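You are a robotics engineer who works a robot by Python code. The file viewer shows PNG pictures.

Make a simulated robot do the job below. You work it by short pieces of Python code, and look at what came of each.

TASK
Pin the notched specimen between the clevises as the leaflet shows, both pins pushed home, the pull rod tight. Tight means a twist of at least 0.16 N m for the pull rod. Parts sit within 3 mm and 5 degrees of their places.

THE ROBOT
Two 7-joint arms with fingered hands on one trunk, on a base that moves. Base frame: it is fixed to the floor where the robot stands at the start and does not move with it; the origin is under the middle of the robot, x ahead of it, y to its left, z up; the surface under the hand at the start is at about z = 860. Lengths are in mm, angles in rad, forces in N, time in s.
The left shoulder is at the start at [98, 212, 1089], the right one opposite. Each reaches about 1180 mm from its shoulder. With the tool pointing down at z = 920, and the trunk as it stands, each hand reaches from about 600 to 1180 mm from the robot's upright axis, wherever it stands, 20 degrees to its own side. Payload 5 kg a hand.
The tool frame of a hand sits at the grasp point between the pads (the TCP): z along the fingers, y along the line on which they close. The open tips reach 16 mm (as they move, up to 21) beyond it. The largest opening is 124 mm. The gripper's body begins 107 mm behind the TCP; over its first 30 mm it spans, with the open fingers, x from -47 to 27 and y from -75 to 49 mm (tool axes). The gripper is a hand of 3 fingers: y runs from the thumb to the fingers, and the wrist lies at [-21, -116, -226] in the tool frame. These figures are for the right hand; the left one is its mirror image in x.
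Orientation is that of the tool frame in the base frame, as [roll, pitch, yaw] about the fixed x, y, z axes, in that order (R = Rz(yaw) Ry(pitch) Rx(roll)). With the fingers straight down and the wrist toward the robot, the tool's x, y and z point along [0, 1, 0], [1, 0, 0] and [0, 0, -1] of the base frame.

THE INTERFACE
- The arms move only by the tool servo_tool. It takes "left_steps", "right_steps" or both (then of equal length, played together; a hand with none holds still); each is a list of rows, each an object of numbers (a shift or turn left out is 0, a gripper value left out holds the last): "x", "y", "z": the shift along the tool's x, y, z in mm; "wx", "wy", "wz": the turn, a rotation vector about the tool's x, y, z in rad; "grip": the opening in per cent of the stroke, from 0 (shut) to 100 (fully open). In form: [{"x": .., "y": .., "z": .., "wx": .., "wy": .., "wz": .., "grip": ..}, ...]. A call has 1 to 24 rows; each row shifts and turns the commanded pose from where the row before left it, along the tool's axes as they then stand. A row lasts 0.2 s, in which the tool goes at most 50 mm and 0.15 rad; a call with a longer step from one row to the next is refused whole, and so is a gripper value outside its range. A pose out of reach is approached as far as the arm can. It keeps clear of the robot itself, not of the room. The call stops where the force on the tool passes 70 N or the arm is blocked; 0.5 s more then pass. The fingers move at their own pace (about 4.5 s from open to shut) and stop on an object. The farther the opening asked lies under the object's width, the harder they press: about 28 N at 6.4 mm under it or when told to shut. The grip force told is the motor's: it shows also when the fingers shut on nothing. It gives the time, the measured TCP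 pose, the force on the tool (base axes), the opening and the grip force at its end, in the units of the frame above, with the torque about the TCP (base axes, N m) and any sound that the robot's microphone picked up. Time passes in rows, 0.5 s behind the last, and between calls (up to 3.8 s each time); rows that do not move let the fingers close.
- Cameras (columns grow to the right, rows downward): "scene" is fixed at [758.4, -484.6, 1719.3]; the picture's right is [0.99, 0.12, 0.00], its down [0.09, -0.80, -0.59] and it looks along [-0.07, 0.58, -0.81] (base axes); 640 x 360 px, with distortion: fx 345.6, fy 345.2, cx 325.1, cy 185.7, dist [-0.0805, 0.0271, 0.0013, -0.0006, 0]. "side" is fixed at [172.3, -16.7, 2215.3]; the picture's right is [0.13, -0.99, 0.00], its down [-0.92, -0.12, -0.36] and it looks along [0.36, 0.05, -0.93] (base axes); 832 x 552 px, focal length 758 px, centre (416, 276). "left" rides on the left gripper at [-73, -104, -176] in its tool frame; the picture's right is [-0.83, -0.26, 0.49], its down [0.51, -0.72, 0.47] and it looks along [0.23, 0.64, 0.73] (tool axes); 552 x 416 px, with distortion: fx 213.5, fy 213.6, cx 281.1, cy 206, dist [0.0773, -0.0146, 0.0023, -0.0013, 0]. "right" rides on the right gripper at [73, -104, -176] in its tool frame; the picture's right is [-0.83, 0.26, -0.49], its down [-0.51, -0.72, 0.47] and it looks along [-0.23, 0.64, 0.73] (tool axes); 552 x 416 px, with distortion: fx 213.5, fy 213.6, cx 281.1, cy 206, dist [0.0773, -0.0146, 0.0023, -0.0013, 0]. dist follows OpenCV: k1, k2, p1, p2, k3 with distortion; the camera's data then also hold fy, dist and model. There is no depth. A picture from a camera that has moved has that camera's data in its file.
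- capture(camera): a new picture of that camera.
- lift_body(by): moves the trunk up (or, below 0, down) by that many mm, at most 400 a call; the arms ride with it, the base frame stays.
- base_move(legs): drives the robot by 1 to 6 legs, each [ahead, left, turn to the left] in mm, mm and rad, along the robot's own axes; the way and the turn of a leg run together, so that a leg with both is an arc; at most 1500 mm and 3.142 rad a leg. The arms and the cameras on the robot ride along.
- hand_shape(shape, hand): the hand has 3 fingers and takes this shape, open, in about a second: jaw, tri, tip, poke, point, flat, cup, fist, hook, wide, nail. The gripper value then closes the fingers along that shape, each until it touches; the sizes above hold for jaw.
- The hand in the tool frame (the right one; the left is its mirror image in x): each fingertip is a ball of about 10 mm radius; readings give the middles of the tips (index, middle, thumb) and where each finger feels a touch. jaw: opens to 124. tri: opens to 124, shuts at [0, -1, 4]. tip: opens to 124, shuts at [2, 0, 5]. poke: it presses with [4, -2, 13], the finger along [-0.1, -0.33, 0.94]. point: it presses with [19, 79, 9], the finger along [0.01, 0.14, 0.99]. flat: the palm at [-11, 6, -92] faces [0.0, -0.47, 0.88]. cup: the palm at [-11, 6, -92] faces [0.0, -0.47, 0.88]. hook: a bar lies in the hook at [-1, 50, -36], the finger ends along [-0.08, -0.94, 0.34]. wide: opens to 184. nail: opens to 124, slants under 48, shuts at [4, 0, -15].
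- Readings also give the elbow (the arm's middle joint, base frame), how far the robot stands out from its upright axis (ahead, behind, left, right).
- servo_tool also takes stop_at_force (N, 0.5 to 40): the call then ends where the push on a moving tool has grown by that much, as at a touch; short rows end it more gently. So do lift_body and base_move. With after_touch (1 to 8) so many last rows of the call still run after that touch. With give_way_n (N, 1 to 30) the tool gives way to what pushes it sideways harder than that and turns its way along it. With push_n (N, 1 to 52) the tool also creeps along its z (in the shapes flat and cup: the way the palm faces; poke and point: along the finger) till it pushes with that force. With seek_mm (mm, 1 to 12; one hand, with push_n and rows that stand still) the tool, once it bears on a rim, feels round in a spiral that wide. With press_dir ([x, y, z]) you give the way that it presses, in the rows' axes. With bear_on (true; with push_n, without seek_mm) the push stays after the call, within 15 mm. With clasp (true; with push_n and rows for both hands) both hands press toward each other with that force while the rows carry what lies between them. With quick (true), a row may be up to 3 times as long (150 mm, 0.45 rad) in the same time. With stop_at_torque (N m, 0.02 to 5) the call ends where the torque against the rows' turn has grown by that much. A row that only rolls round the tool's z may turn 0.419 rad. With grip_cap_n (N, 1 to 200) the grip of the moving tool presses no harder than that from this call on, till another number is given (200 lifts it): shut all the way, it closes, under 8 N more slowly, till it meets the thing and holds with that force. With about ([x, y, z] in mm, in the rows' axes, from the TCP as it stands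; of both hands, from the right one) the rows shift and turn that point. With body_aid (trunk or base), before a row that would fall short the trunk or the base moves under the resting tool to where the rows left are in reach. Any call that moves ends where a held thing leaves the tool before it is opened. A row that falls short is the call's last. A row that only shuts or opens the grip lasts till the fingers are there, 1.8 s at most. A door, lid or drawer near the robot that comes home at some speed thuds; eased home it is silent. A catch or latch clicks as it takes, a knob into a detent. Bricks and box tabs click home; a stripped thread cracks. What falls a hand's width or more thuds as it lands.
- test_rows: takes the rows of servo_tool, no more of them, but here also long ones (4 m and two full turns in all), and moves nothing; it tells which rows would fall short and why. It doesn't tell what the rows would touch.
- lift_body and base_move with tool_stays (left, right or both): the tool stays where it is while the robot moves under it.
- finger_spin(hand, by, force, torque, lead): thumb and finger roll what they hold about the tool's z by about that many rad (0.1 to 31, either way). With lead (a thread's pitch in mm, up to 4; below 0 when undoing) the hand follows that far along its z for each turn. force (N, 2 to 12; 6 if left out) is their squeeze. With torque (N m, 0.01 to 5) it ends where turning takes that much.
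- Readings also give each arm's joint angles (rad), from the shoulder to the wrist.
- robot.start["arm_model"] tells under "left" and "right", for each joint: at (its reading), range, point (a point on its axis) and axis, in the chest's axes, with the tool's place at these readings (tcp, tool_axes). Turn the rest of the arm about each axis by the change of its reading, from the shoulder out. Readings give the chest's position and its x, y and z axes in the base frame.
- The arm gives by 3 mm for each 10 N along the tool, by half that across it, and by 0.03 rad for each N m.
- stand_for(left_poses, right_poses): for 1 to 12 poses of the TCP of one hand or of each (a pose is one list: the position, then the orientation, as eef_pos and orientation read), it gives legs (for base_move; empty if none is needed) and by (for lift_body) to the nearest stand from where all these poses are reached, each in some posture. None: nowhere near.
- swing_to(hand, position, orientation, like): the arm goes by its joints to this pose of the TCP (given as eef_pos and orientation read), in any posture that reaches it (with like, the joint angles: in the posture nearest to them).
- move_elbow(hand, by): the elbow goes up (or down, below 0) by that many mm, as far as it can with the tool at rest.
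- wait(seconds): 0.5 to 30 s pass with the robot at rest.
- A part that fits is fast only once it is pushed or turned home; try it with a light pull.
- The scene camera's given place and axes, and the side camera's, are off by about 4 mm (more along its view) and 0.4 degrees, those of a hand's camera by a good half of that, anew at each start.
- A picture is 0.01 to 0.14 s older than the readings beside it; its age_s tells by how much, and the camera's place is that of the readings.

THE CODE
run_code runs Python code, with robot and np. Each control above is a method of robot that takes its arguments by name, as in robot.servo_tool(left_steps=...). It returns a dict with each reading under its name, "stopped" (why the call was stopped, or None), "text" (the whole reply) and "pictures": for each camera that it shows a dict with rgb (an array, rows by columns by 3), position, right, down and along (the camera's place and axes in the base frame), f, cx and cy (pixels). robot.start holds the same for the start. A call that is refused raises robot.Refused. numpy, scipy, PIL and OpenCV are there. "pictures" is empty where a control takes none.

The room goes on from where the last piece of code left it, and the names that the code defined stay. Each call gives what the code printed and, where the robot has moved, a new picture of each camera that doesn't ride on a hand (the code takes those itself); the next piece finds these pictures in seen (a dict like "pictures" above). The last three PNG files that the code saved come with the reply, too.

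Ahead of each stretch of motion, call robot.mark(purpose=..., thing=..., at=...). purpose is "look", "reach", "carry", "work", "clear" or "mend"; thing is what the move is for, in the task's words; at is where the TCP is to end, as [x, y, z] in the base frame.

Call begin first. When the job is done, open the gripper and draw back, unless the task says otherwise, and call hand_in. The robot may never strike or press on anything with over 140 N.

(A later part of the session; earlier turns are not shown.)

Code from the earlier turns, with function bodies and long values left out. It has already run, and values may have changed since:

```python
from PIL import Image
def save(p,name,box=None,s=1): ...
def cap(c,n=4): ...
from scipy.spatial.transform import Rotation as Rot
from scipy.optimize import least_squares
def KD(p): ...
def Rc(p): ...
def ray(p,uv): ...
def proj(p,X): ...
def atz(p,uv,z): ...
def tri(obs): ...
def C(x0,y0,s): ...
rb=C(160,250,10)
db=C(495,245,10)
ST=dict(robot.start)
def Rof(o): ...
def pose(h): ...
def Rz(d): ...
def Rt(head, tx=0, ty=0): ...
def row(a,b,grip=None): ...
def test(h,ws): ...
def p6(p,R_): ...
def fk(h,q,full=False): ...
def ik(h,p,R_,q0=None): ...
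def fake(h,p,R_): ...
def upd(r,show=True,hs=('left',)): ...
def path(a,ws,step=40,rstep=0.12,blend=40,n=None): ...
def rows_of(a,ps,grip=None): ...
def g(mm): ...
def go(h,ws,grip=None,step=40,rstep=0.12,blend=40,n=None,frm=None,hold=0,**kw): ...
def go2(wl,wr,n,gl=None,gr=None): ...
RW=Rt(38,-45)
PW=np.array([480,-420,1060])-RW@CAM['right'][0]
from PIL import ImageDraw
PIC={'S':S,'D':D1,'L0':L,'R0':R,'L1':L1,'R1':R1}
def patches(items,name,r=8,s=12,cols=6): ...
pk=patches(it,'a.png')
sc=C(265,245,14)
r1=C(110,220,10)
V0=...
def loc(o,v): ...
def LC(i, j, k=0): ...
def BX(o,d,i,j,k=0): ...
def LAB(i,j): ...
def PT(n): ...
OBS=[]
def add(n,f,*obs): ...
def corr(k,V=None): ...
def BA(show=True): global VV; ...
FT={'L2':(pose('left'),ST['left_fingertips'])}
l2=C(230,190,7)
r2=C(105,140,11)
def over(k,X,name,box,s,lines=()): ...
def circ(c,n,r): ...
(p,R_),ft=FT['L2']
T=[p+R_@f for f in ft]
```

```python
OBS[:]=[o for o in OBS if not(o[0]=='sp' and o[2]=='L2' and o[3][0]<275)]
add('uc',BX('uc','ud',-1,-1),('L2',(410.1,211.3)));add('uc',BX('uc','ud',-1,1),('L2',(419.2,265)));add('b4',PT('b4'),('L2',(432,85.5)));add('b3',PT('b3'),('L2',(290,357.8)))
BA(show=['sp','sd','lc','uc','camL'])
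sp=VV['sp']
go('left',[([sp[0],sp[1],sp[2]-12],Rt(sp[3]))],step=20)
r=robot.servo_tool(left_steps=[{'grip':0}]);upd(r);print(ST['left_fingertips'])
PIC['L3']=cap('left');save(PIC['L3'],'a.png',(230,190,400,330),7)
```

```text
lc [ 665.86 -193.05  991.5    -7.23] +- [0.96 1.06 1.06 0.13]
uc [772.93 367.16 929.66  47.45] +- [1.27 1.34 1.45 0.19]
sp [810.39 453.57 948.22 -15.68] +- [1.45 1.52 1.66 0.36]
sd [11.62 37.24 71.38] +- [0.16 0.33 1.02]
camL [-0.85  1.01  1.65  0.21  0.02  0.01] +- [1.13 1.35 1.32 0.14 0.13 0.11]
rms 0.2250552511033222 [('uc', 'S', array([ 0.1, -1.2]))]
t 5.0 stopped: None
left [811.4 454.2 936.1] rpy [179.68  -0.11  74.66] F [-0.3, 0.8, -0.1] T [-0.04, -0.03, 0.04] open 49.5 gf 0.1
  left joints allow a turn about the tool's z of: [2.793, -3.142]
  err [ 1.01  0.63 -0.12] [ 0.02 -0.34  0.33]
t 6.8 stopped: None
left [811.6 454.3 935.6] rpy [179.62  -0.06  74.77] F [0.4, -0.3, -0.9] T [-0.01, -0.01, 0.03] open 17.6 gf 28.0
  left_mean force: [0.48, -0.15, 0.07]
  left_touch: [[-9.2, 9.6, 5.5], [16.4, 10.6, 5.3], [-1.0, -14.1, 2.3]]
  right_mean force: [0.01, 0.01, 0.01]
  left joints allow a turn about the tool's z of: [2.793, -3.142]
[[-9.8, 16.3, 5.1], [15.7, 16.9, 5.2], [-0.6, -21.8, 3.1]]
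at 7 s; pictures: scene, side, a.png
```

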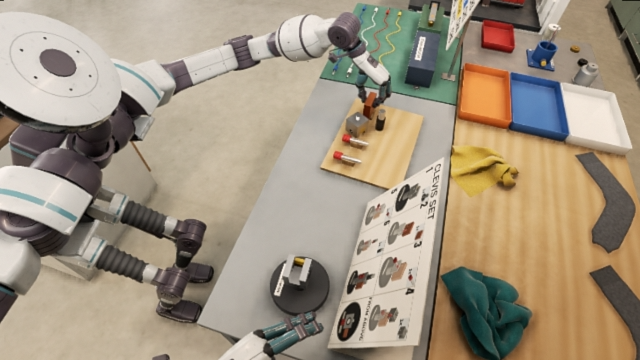

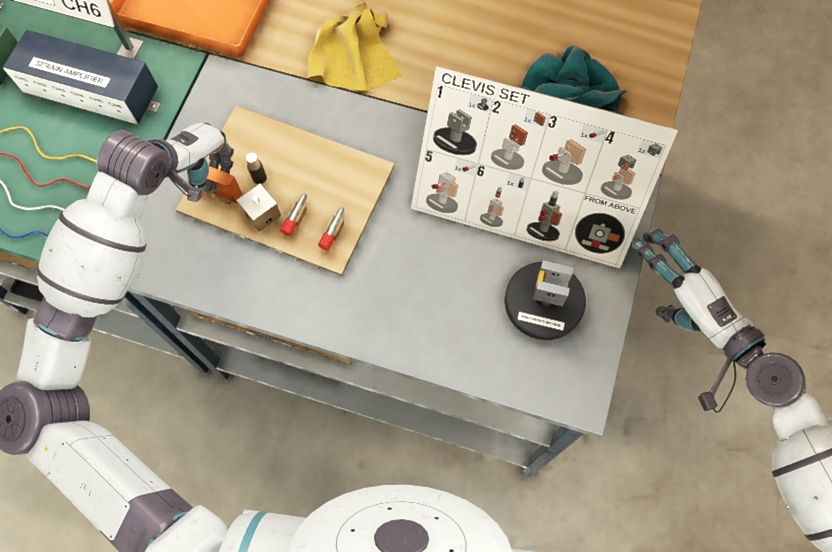

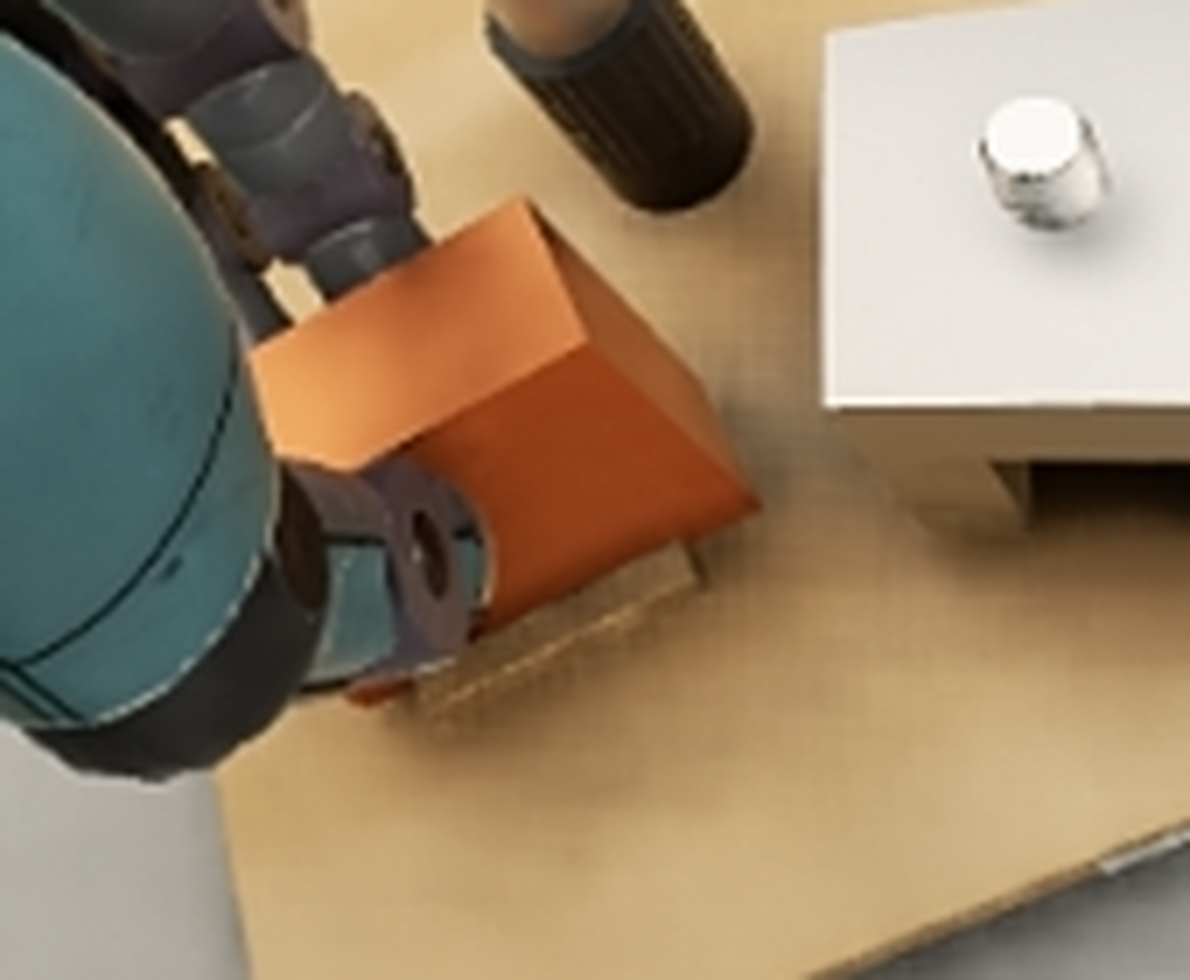

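```python
l3=C(230,190,7)
add('uc',BX('uc','ud',1,-1),('L3',l3(825,34)));add('uc',BX('uc','ud',1,1),('L3',l3(824,407)));add('ucb',BX('uc','ud',1,1,1),('L3',l3(926,530)));add('stud',lambda V:loc(V['uc'],[0,0,V['studh'][0]]),('L3',l3(1036,134)))
BA(show=['lc','uc'])
lcv=VV['lc'];p,R_=pose('left')
tgt=loc(lcv,[2,-25.5,75]);print(tgt)
ws=[(p+[0,0,150],Rt(-15.6)),([tgt[0]+10,tgt[1]+40,1090],Rt(lcv[3])),(tgt,Rt(lcv[3]))]
t=test('left',ws)
if 'every row' in t['text']:
    robot.mark(purpose='carry',thing='notched specimen',at=list(loc(lcv,[2,-22.5,26])))
    go('left',ws,step=38,blend=60)
    upd(robot.wait(seconds=0.5))
    PIC['L4']=cap('left');PIC['R4']=cap('right');save(PIC['L4'],'a.png',(230,190,400,330),7);save(PIC['R4'],'b.png',(105,90,255,240),7)
```

```text
lc [ 665.66 -192.8   991.21   -7.2 ] +- [0.95 1.04 1.05 0.13]
uc [772.46 367.78 929.47  47.53] +- [1.24 1.32 1.42 0.18]
rms 0.22460207169325214 [('uc', 'S', array([ 0.2, -1.2]))]
[ 664.45 -218.35 1066.21]
every row is in reach
left fingertips at the last pose, as now bent (base frame): [[676.0, -230.0, 1059.0], [680.0, -205.0, 1059.0], [639.0, -216.0, 1062.0]]
t 12.2 stopped: None
left [ 662.8 -217.8 1062.7] rpy [-179.39   -0.29   82.45] F [0.3, 0.5, -9.8] T [0.0, -0.01, -0.01] open 16.3 gf 28.1
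  left_touch: [[-8.8, 9.6, 5.2], [14.7, 10.3, 4.9], [-0.7, -13.4, 2.9]]
  left joints allow a turn about the tool's z of: [3.84, -2.094]
  err [-1.65  0.55 -3.51] [ 0.36  0.57 -0.35]
t 12.7 stopped: None
left [ 662.9 -218.  1062.5] rpy [-179.39   -0.29   82.33] F [0.0, 0.6, -11.1] T [-0.01, -0.03, -0.02] open 16.3 gf 27.2
  left_mean force: [-0.01, -0.32, -10.36]
  left_touch: [[-8.6, 9.8, 5.1], [15.3, 10.2, 5.2], [-1.1, -14.3, 3.5]]
  right_mean force: [-0.02, 0.03, -0.11]
at 13 s; pictures: scene, side, a.png, b.png
```

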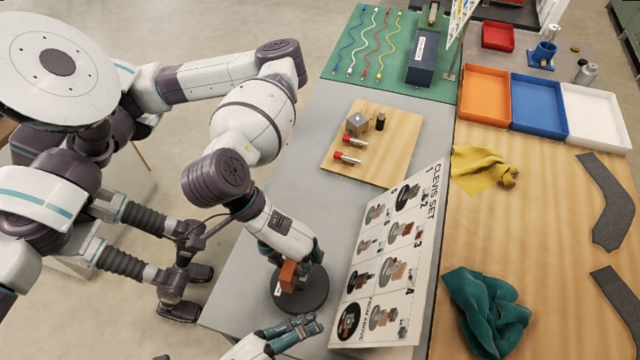

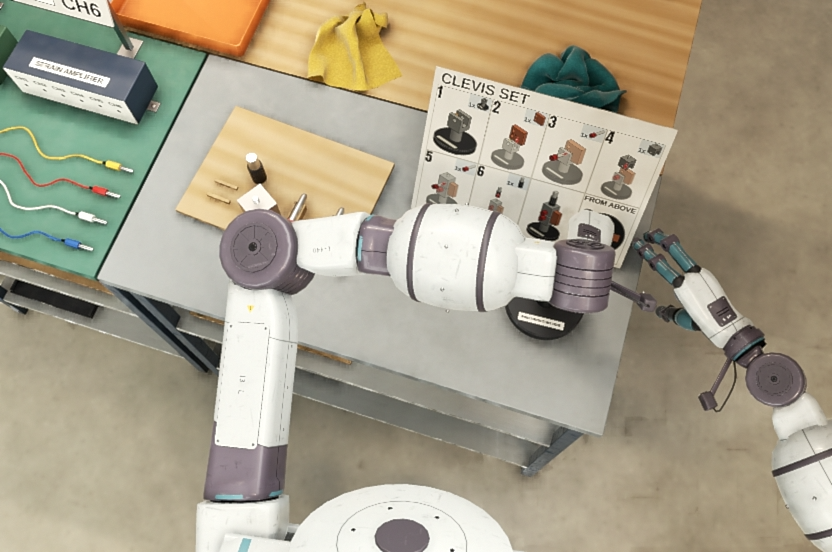

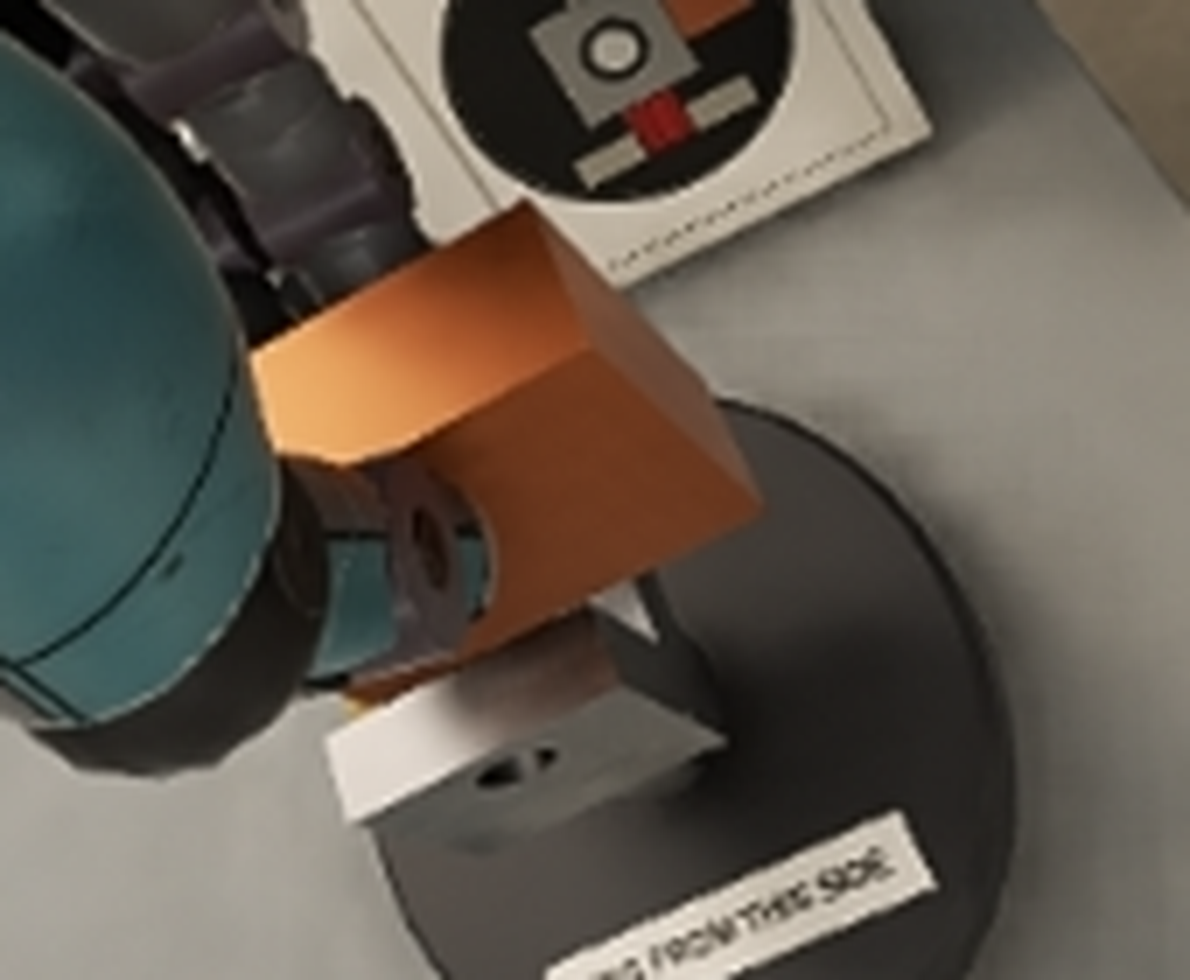

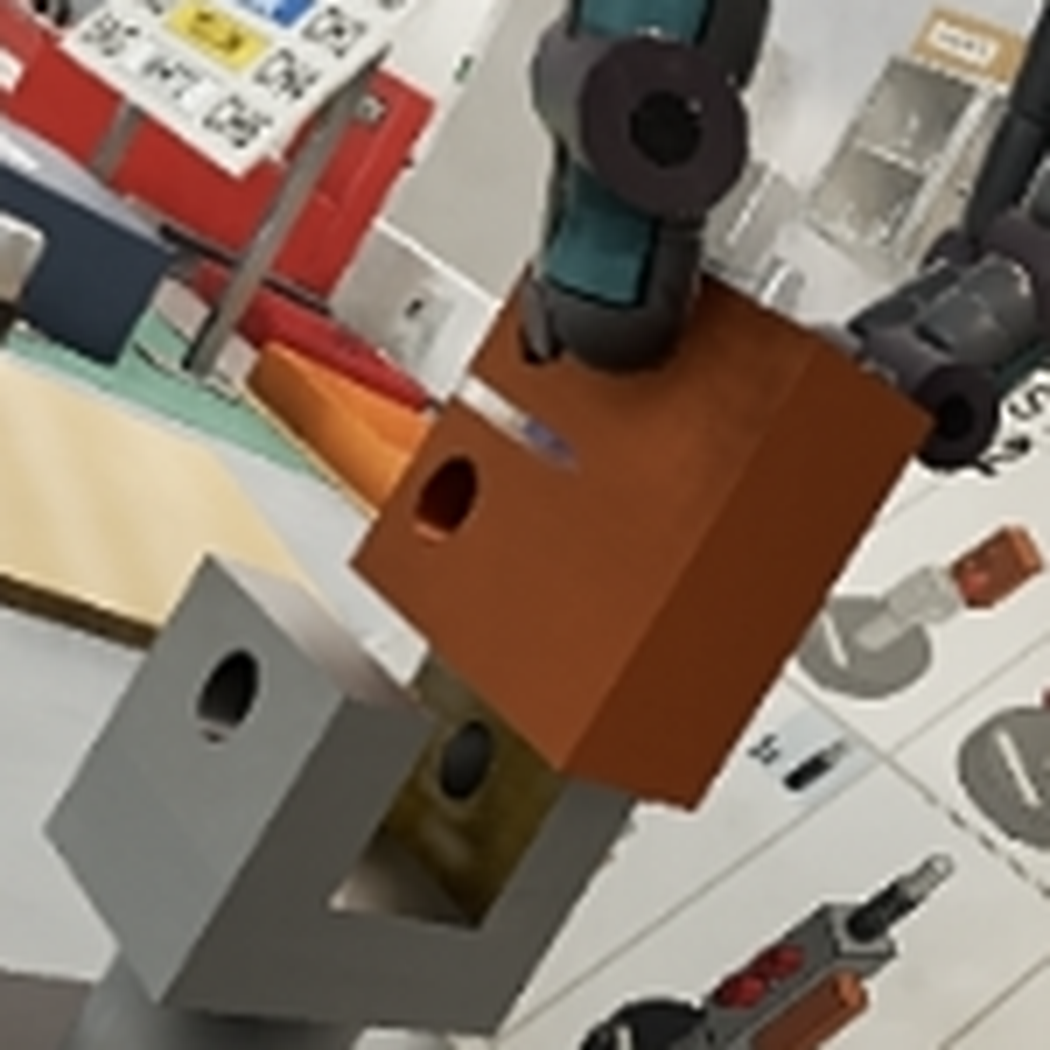

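```python
l4=C(230,190,7);r4=C(105,90,7)
for n,f,uv in [('fl',LC(-2,1),(348,827)),('fil',LC(-1,1),(322,737)),('fr',LC(-2,-1),(627,683)),('frb',LC(-2,-1,1),(728,741)),('floor',LC(-1,-1,2),(659,648)),('fh',LC(-2,0,3),(515,767)),('lab',LAB(1,-1),(897,808)),('lab',LAB(-1,-1),(940,888)),('lab',LAB(1,1),(542,970)),('br',PT('br'),(934,132))]: add(n,f,('L4',l4(*uv)))
def H6(o,v): return lambda V:np.array(V[o][:3])+Rz(V['lc'][3])@Rot.from_rotvec(np.radians(V[o][3:])).apply(v)
V0['h4']=[661,-218,1075,0,0,0]
for v,ob in [([-12,-37.5,0],[('L4',l4(589,347)),('R2',r4(815,333))]),([12,-37.5,0],[('L4',l4(528,196)),('R2',r4(936,415))]),([-12,-37.5,-72],[('L4',l4(764,510)),('R2',r4(559,770))]),([12,-37.5,-72],[('R2',r4(692,812))]),([-12,37.5,-72],[('R2',r4(350,562))]),([-12,22.5,-52.5],[('R2',r4(446,498))])]: add('h4',H6('h4',v),*ob)
BA(show=['lc','cd','h4','camL','camR'])
lcv=VV['lc'];inl=lambda X:Rz(VV['lc'][3]).T@(np.array(X)-VV['lc'][:3])
for v in [[0,37.5,-72],[0,-37.5,-72],[0,22.5,-52.5],[0,0,0]]: print(v,inl(H6('h4',v)(VV)))
# yellow stop
print(inl(tri([(corr('R1'),r1(523,200)),(corr('R0'),rb(612,243)),(corr('D'),db(455,249))])[0]))
def onplane(k,uv,p0,n):
    o,d=ray(corr(k),uv);return o+d*np.dot(np.array(p0)-o,n)/np.dot(d,n)
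ex=Rz(lcv[3])[:,0]
for uv in [(523,200),(556,243),(560,295)]: print(inl(onplane('R1',r1(*uv),loc(lcv,[12.6,0,0]),ex)))
```

```text
lc [ 665.87 -193.64  991.4    -7.09] +- [0.96 1.17 1.13 0.1 ]
cd [27.12 27.07 12.69 53.99 33.66 13.8 ] +- [0.11 0.09 0.09 0.34 0.27 0.24]
camR [ 2.32  0.12  3.52  0.02  0.15 -0.16] +- [1.44 0.87 1.1  0.1  0.1  0.08]
camL [-1.63  3.12  2.34  0.18 -0.03  0.14] +- [0.9  1.42 1.19 0.1  0.11 0.08]
h4 [ 659.37 -217.72 1073.49    0.17    0.36   -0.93] +- [0.99 1.15 1.15 0.22 0.28 0.29]
rms 0.2336110754541522 [('floor', 'L4', array([-0.1, -0.9])), ('uc', 'S', array([ 0.1, -1.2]))]
[0, 37.5, -72] [-3.31 13.01 10.21]
[0, -37.5, -72] [ -4.53 -61.98   9.98]
[0, 22.5, -52.5] [-3.44 -2.04 29.66]
[0, 0, 0] [ -3.48 -24.7   82.09]
[ 13.65  26.86 -12.78]
[ 12.6   26.42 -11.83]
[ 12.6   19.34 -12.74]
[ 12.6   15.24 -18.78]
at 13 s; pictures: none, as the robot has not moved
```

```python
def rel(steps,h='left',grip=None,hold=0,**kw):
    # steps: (shift in clevis axes, rotvec deg in clevis axes)
    a=pose(h);Q=Rz(VV['lc'][3]);ps=[];b=a
    for s in steps:
        b=(b[0]+Q@np.array(s[:3],float),Rot.from_rotvec(Q@np.radians(s[3:6] if len(s)>3 else [0,0,0])).as_matrix()@b[1]);ps.append(b)
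    r=robot.servo_tool(**{h+'_steps':rows_of(a,ps,grip)+[{}]*hold},**kw);upd(r,hs=(h,))
    print('  local',inl(pose(h)[0]),'moved',Q.T@(pose(h)[0]-a[0]),'Floc',Q.T@np.array(r.get(h+'_mean force',r[h+'_wrist_force'])));return r
print(inl(pose('left')[0]))
rel([(2.5,1,-2,-.1,-.2,.6),(1.2,.5,-3,-.05,-.15,.3),(0,0,-3),(0,0,-2),(0,0,-2),(0,0,-2),(0,0,-3),(0,0,-4),(0,0,-5),(0,0,-5),(0,0,-5),(0,0,-4)],stop_at_force=5,hold=2)
PIC['R5']=cap('right');save(PIC['R5'],'b.png',(105,90,255,240),7)
```

```text
[  0.06 -24.54  71.1 ]
t 14.6 stopped: stopped in row 7 (left hand): the force on the tool changed by as much as was asked; the commanded pose now lies on the row's line, as far along as the tool got
left [ 667.2 -216.8 1053. ] rpy [179.97   0.06  83.25] F [-0.3, -1.2, -7.7] T [-0.05, -0.02, 0.01] open 15.7 gf 28.5
  left_touch: [[-7.1, 10.0, 4.4], [15.2, 9.5, 4.3], [-1.3, -14.6, 3.4]]
  left joints allow a turn about the tool's z of: [3.84, -2.094]
  stopped in row 7 (left hand): the force on the tool changed by as much as was asked; the commanded pose now lies on the row's line, as far along as the tool got
  local [  4.18 -22.82  61.6 ] moved [ 4.12  1.72 -9.5 ] Floc [-0.15 -1.23 -7.7 ]
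at 15 s; pictures: scene, side, b.png
```

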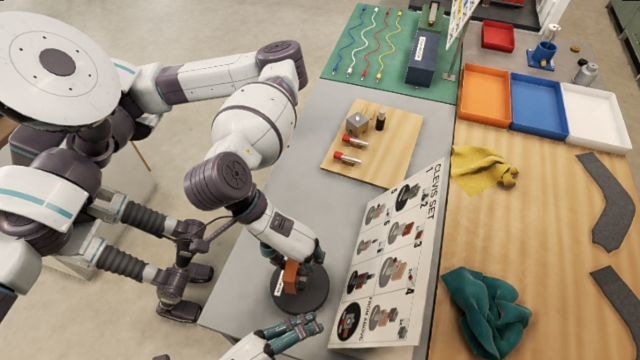

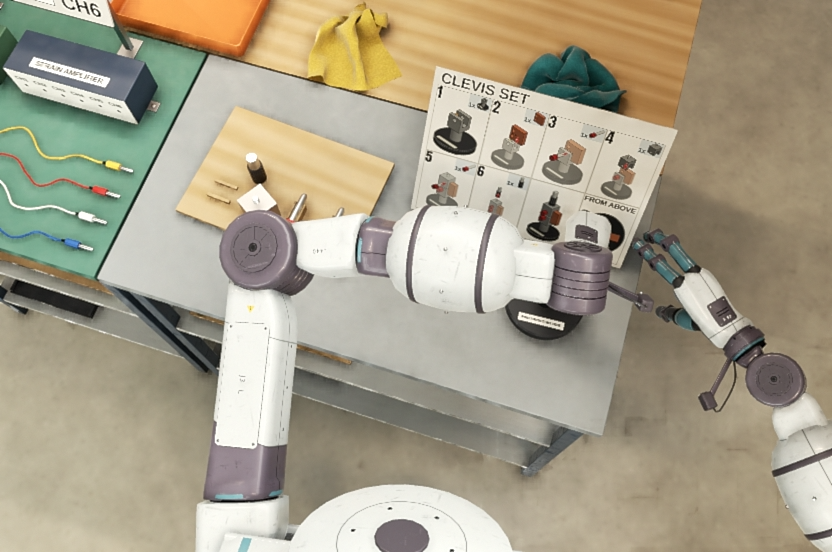

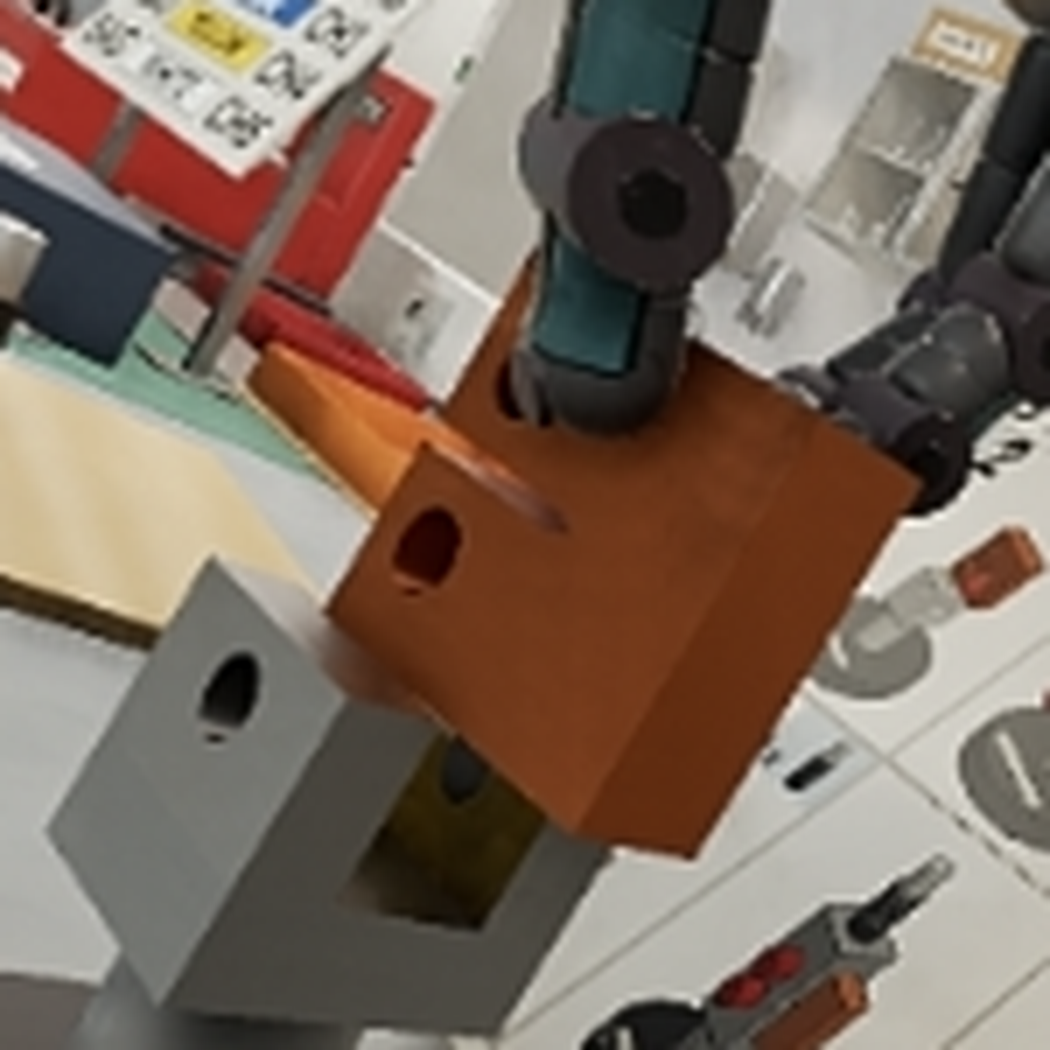

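```python
PIC['L5']=cap('left');save(PIC['L5'],'a.png',(255,210,355,320),10);save(PIC['R5'],'b.png',(130,135,245,235),10)
PIC['S5']=cap('scene',6);save(PIC['S5'],'c.png',(265,245,335,320),14)
```

```text
at 15 s; pictures: a.png, b.png, c.png
```

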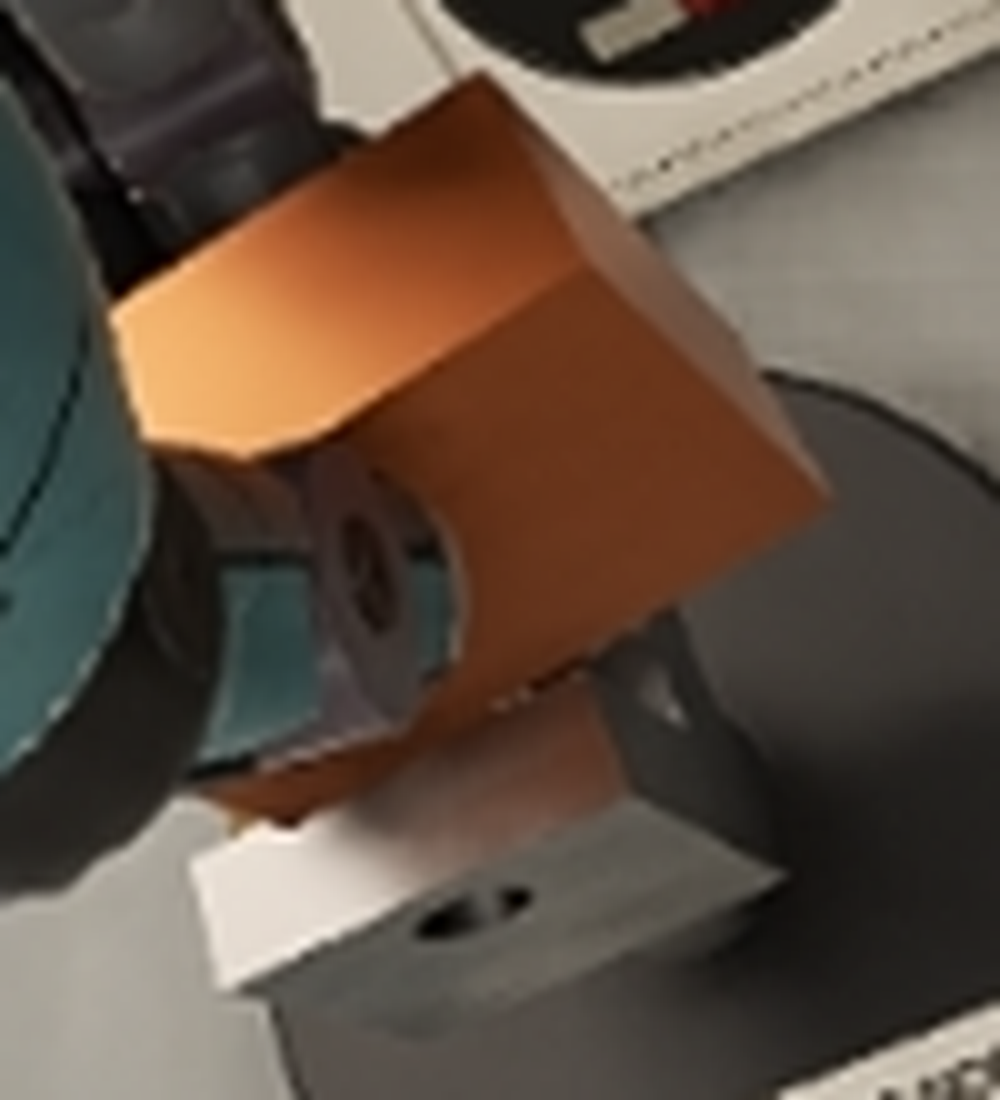

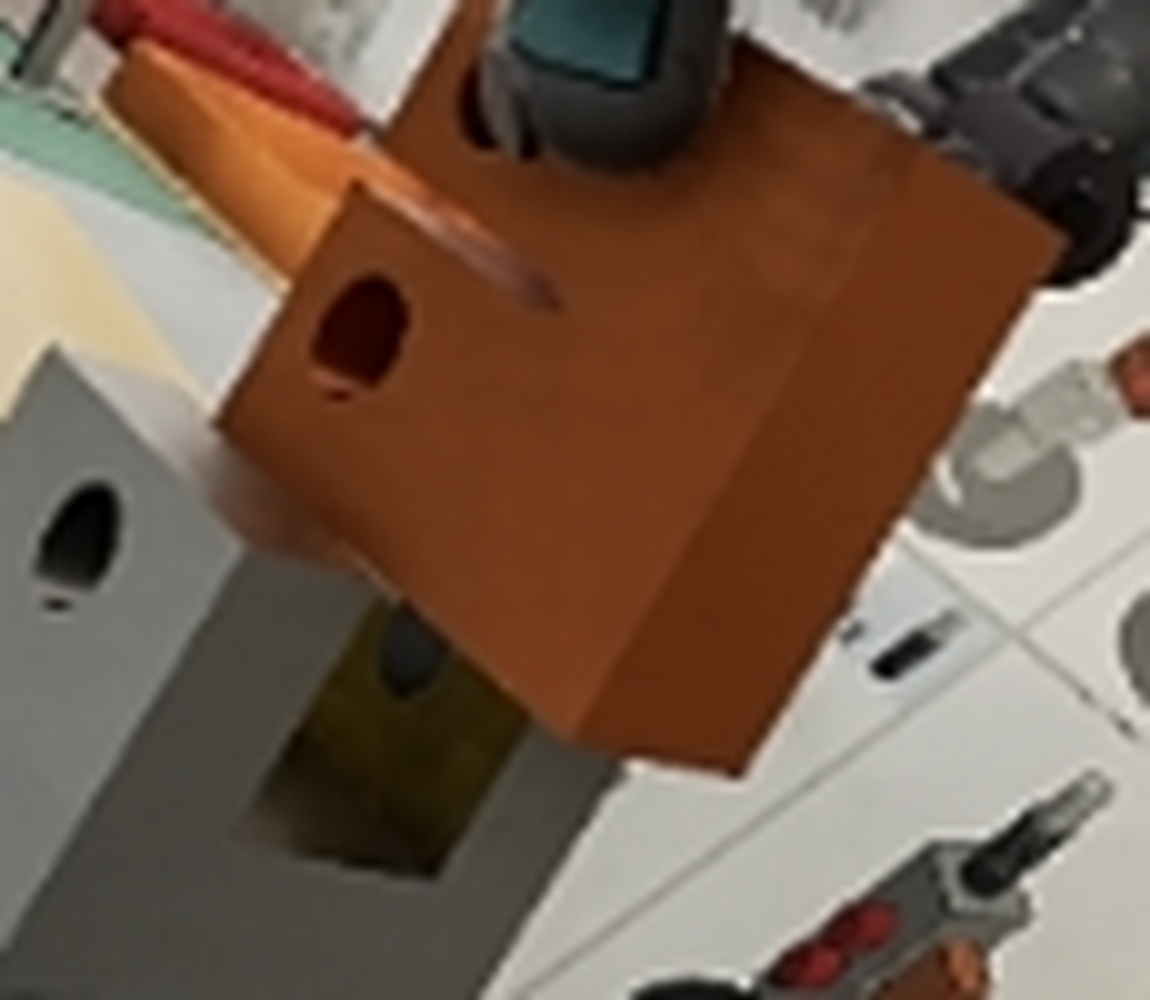

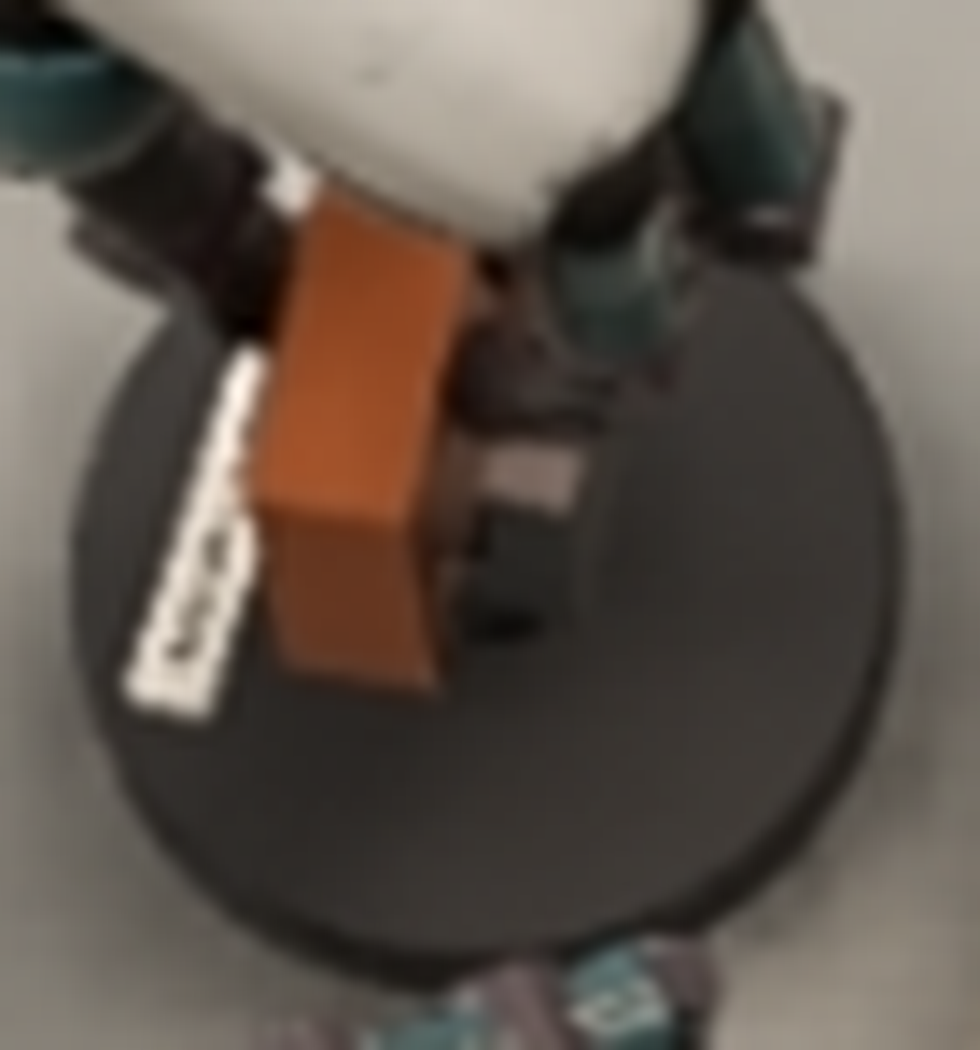

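```python
l5=C(255,210,10);r5=C(130,135,10)
for n,f,uv in [('fl',LC(-2,1),(222,995)),('fil',LC(-1,1),(187,864)),('fr',LC(-2,-1),(632,794)),('fir',LC(-1,-1),(587,675)),('frb',LC(-2,-1,1),(788,876)),('floor',LC(-1,-1,2),(688,733)),('fh',LC(-2,0,3),(472,912)),('lab',LAB(1,1),(776,1094))]: add(n,f,('L5',l5(*uv)))
V0['h5']=[664,-216,1064,0,0,0]
for v,ob in [([-12,-37.5,0],[('L5',l5(585,262)),('R2',r5(918,140)),('S',sc(246,498))]),([12,-37.5,0],[('L5',l5(482,66)),('R2',r5(1068,240)),('S',sc(402,521))]),([-12,-37.5,-72],[('L5',l5(836,497)),('R2',r5(574,743)),('S',sc(284,668))]),([12,-37.5,-72],[('R2',r5(742,780)),('S',sc(438,694))]),([-12,37.5,-72],[('R2',r5(213,425))]),([-12,22.5,-52.5],[('R2',r5(360,337))])]: add('h5',H6('h5',v),*ob)
BA(show=['lc','cd','h5','camL','camR'])
for v in [[0,37.5,-72],[0,-4.5,-72],[0,-37.5,-72],[0,22.5,-52.5],[0,0,0]]: print(v,inl(H6('h5',v)(VV)))
```

```text
lc [ 665.77 -193.22  991.34   -7.11] +- [0.93 1.09 1.07 0.1 ]
cd [27.1  27.09 12.73 53.99 33.66 13.79] +- [0.1  0.08 0.09 0.33 0.26 0.23]
camR [ 2.    0.01  3.42  0.01  0.15 -0.17] +- [1.33 0.84 1.03 0.1  0.1  0.08]
camL [-1.42  2.46  1.95  0.25  0.02  0.08] +- [0.85 1.3  1.12 0.1  0.1  0.08]
h5 [ 663.18 -215.84 1063.99   -0.22   -0.15    4.89] +- [0.95 1.07 1.08 0.2  0.26 0.3 ]
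rms 1.4731787801832452 [('floor', 'L4', array([-0.1, -0.8])), ('lab', 'L5', array([-26.3,  11.6])), ('uc', 'S', array([ 0.1, -1.2]))]
[0, 37.5, -72] [-2.77 14.33  0.5 ]
[0, -4.5, -72] [  0.81 -27.51   0.66]
[0, -37.5, -72] [  3.62 -60.39   0.79]
[0, 22.5, -52.5] [-1.55 -0.54 20.06]
[0, 0, 0] [  0.23 -22.76  72.65]
at 15 s; pictures: none, as the robot has not moved
```

```python
OBS[:]=[o for o in OBS if not(o[0]=='lab' and o[2]=='L5')]
print(ST['left_fingertips'])
robot.mark(purpose='mend',thing='notched specimen',at=list(pose('left')[0]+[0,0,2]))
rel([(0,0,2.5,0,0,-1.5),(-.4,-.4,0.5,0,0,-3.3)],hold=2);print(ST['left_fingertips'])
PIC['L6']=cap('left');PIC['R6']=cap('right');save(PIC['L6'],'a.png',(255,210,355,320),10);save(PIC['R6'],'b.png',(130,135,245,235),10)
PIC['S6']=cap('scene',6);save(PIC['S6'],'c.png',(265,245,335,320),14)
```

```text
[[-7.0, 17.2, 5.4], [14.7, 16.0, 3.7], [-1.9, -21.7, 3.3]]
t 16.0 stopped: None
left [ 665.4 -218.  1056.2] rpy [179.91   0.    78.44] F [0.3, -0.5, -9.9] T [0.02, -0.04, -0.04] open 15.7 gf 28.0
  left_mean force: [-0.23, -0.11, -9.92]
  left_touch: [[-9.2, 9.9, 5.0], [14.6, 10.0, 4.9], [1.1, -14.2, 3.2]]
  right_mean force: [0.01, -0.05, 0.12]
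  left joints allow a turn about the tool's z of: [3.84, -2.269]
  local [  2.7  -24.63  64.86] moved [-1.64 -1.41  3.2 ] Floc [-0.21 -0.14 -9.92]
[[-9.1, 15.6, 5.8], [14.8, 17.1, 4.6], [-0.6, -22.2, 3.4]]
at 16 s; pictures: scene, side, a.png, b.png, c.png
```

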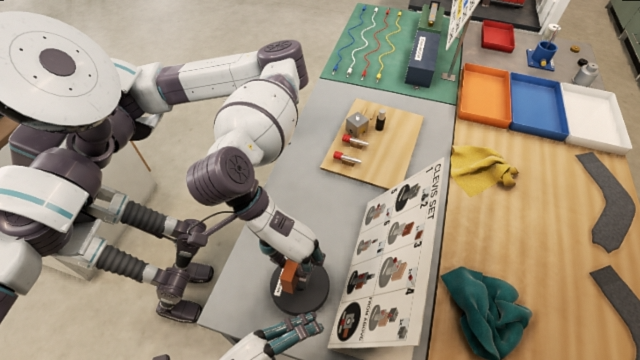

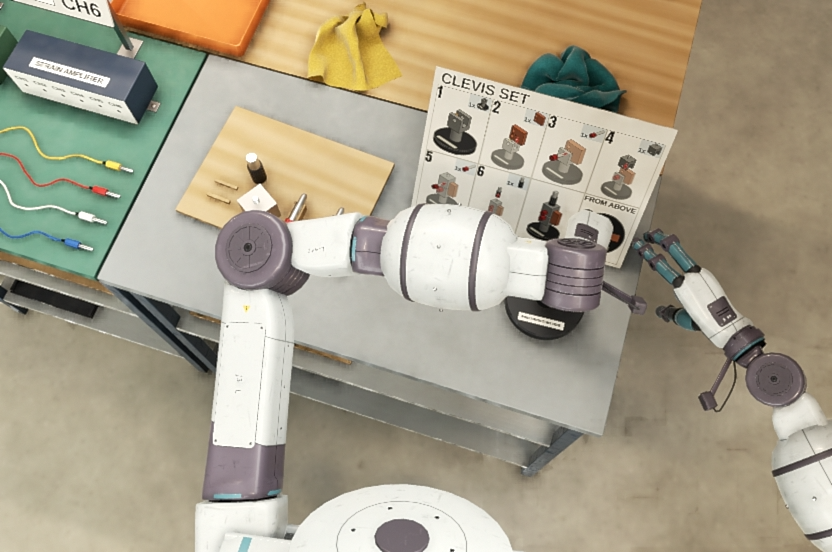

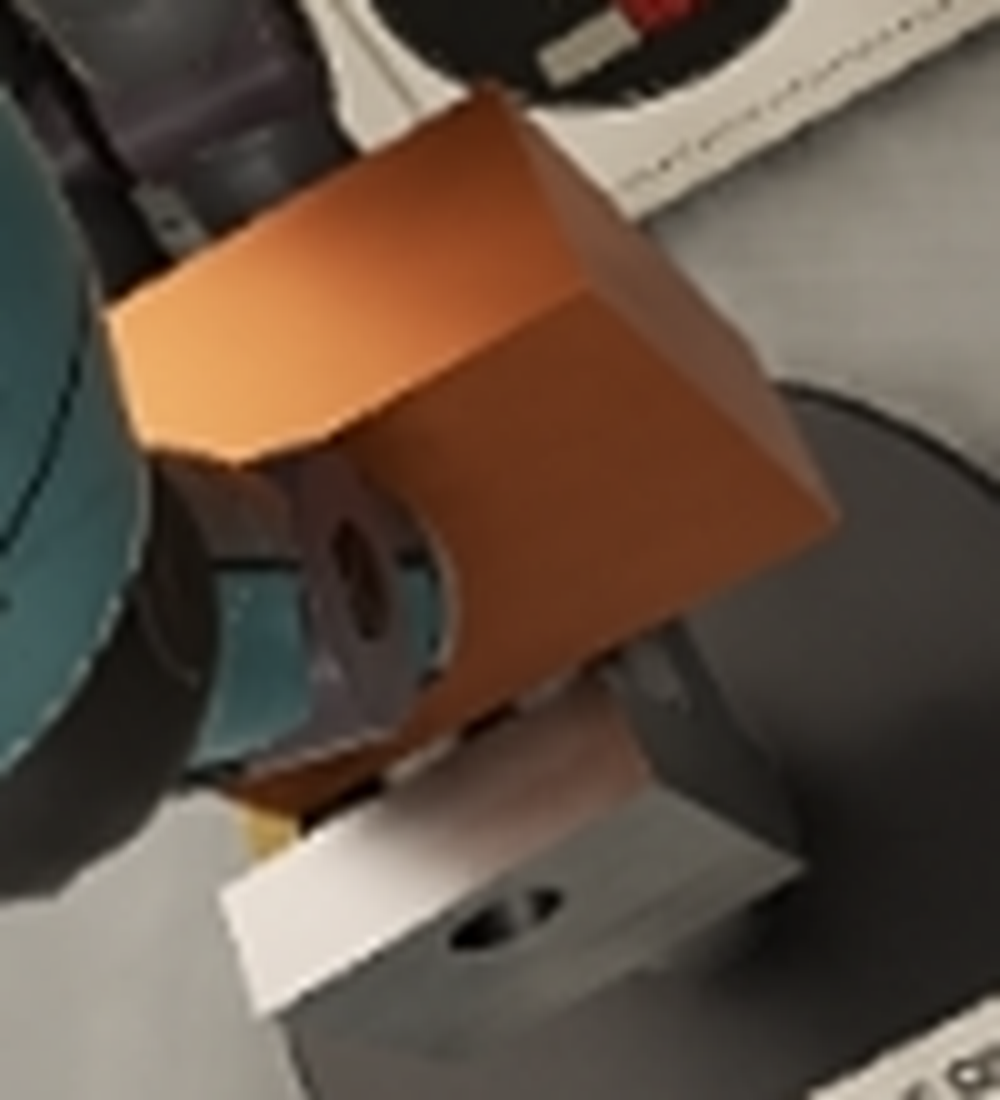

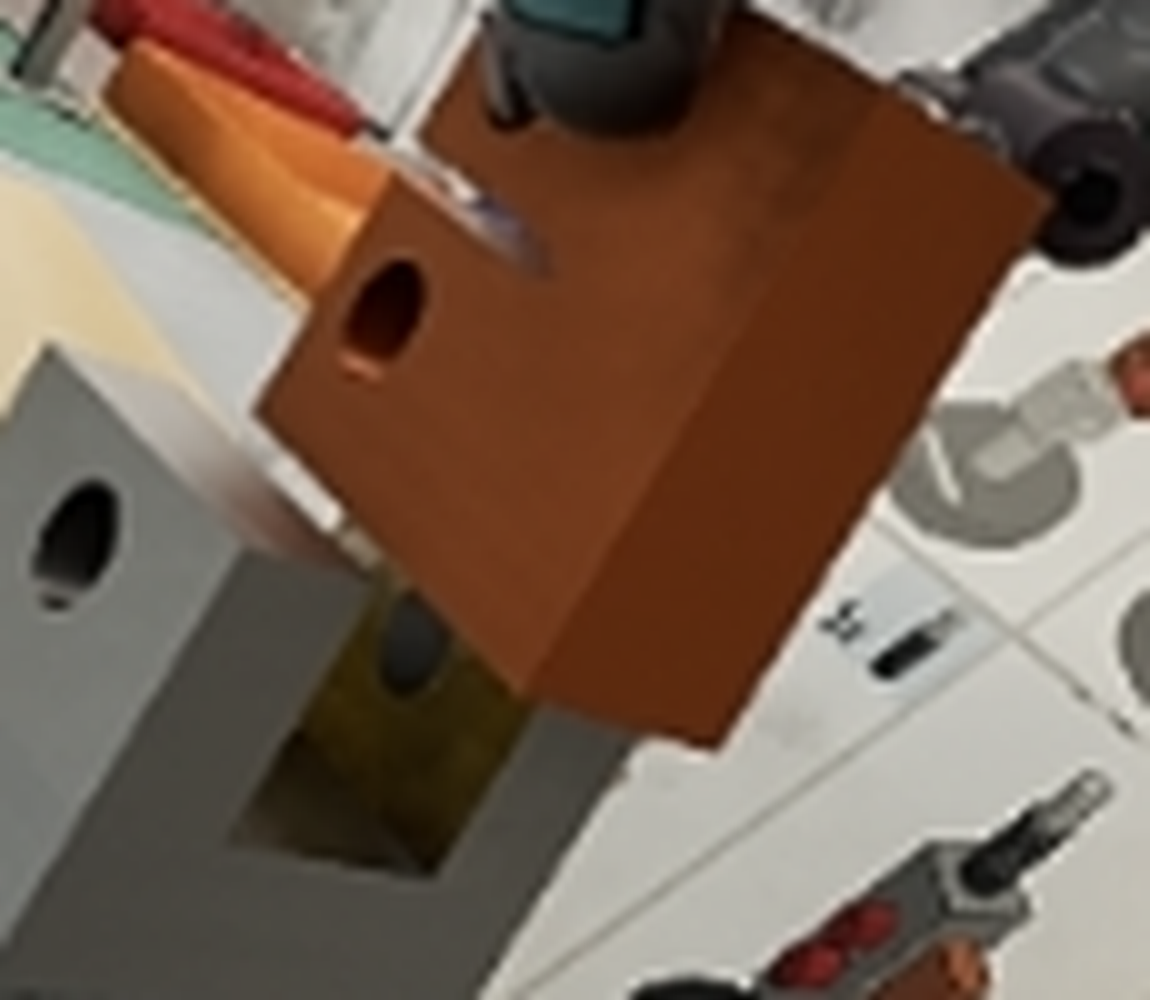

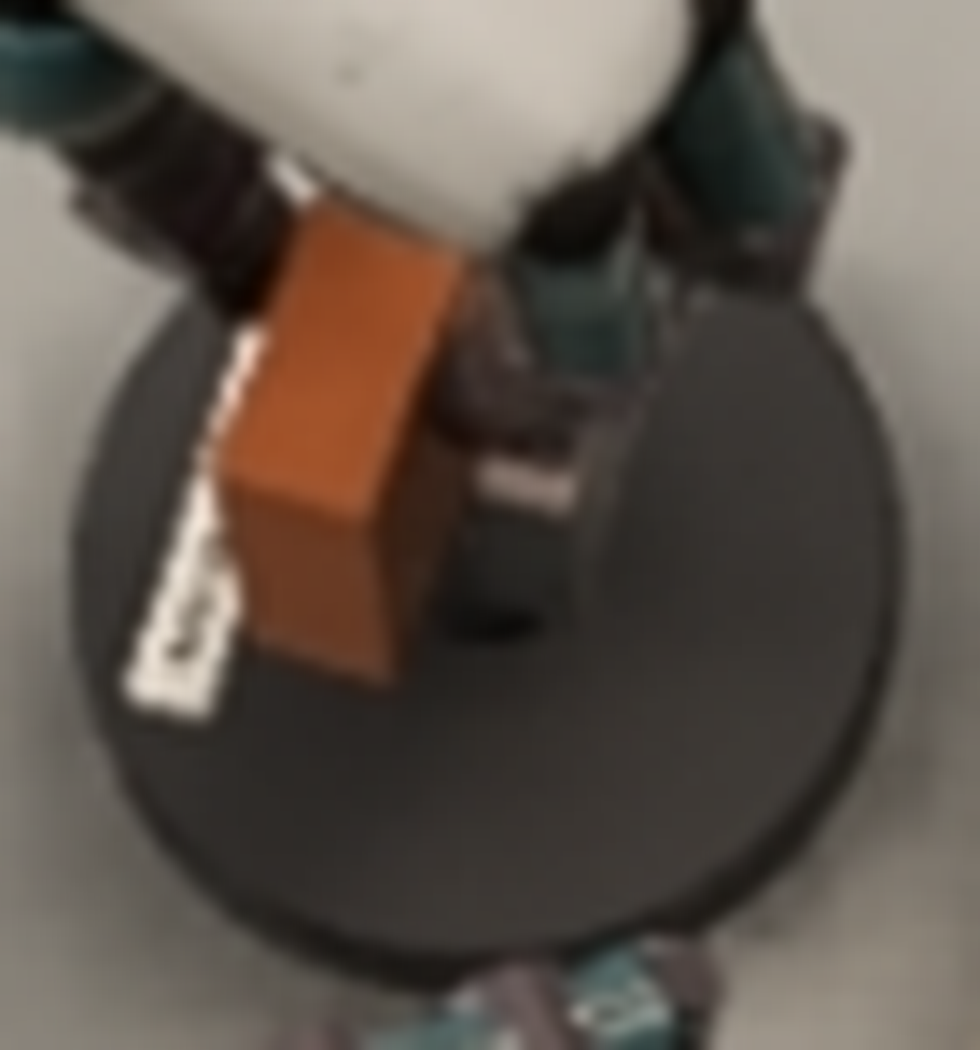

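```python
def fit6(obs,x0,lcobs=None,k=None):
    # obs: list of (v,[(pic,uv)]) ; optional clevis corners to fix the left camera k
    def f(x):
        V=dict(VV);V['h']=x[:6];r=[]
        if k: V['n'+k]=x[6:]; r.append(x[6:]/np.array([.6,.6,.6,.15,.15,.15]))
        for v,ob in obs:
            for kk,uv in ob: r.append((proj(corr(kk,V),H6('h',v)(V))[0]-uv)/.3)
        for fn,uv in (lcobs or []): r.append((proj(corr(k,V),fn(V))[0]-uv)/.3)
        return np.concatenate(r)
    s=least_squares(f,np.r_[x0,np.zeros(6 if k else 0)],loss='soft_l1',f_scale=2);VV['h']=s.x[:6]
    if k: VV['n'+k]=s.x[6:]
    print('pos',inl(s.x[:3]),'rot',s.x[3:6],'rms',s.fun.std()*.3,'max',abs(s.fun).max()*.3);return lambda v:inl(H6('h',v)(VV))
F=fit6([([-12,-37.5,0],[('L6',l5(590,284)),('R2',r5(891,102)),('S',sc(212,474))]),([12,-37.5,0],[('L6',l5(495,78)),('R2',r5(1052,205)),('S',sc(366,519))]),([-12,-37.5,-72],[('L6',l5(843,521)),('R2',r5(520,699)),('S',sc(248,640))]),([12,-37.5,-72],[('R2',r5(717,752)),('S',sc(395,690))]),([-12,37.5,-72],[('R2',r5(253,410))]),([-12,22.5,-52.5],[('R2',r5(383,320))])],VV['h5'],
 [(LC(-2,1),l5(259,1022)),(LC(-1,1),l5(216,894)),(LC(-2,-1),l5(659,783)),(LC(-2,-1,1),l5(807,866)),(LC(-2,0,3),l5(504,920))],'L6')
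for v in [[0,37.5,-72],[0,-4.5,-72],[0,-37.5,-72]]: print(v,F(v))
```

```text
pos [  0.31 -22.65  75.03] rot [ 0.04  0.68 -2.75] rms 0.2487199296760418 max 0.8699660486113602
[0, 37.5, -72] [ 1.25 14.88  3.05]
[0, -4.5, -72] [ -0.77 -27.08   3.03]
[0, -37.5, -72] [ -2.35 -60.04   3.02]
at 16 s; pictures: none, as the robot has not moved
```

```python
robot.mark(purpose='carry',thing='notched specimen',at=list(loc(VV['lc'],[3,-24.5,28])))
rel([(.4,-.2,-.3,0,0,1.8),(.2,-.2,-.5,0,0,.85),(0,0,-.7),(0,0,-1),(0,0,-1),(0,0,-1),(0,0,-1.5),(0,0,-2),(0,0,-3),(0,0,-4),(0,0,-5),(0,0,-5),(0,0,-4)],stop_at_force=4,hold=2);print(ST['left_fingertips'])
def snap(i):
    PIC[f'L{i}']=cap('left');PIC[f'R{i}']=cap('right');PIC[f'S{i}']=cap('scene',6)
snap(7);save(PIC['L7'],'a.png',(255,210,355,320),10);save(PIC['R7'],'b.png',(130,135,245,235),10);save(PIC['S7'],'c.png',(265,245,335,320),14)
```

```text
t 18.2 stopped: stopped in row 8 (left hand): the force on the tool changed by as much as was asked; the commanded pose now lies on the row's line, as far along as the tool got
left [ 666.  -218.1 1053.6] rpy [-179.97    0.06   81.19] F [-0.5, -0.7, -8.4] T [0.01, 0.0, 0.05] open 15.9 gf 27.9
  left_touch: [[-9.0, 10.3, 5.6], [15.2, 10.0, 4.5], [0.1, -14.1, 2.6]]
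  left joints allow a turn about the tool's z of: [3.84, -2.094]
  stopped in row 8 (left hand): the force on the tool changed by as much as was asked; the commanded pose now lies on the row's line, as far along as the tool got
  local [  3.31 -24.66  62.26] moved [ 0.61 -0.02 -2.6 ] Floc [-0.41 -0.76 -8.4 ]
[[-9.1, 15.6, 5.8], [14.8, 17.1, 4.6], [-0.6, -21.4, 3.3]]
at 18 s; pictures: scene, side, a.png, b.png, c.png
```

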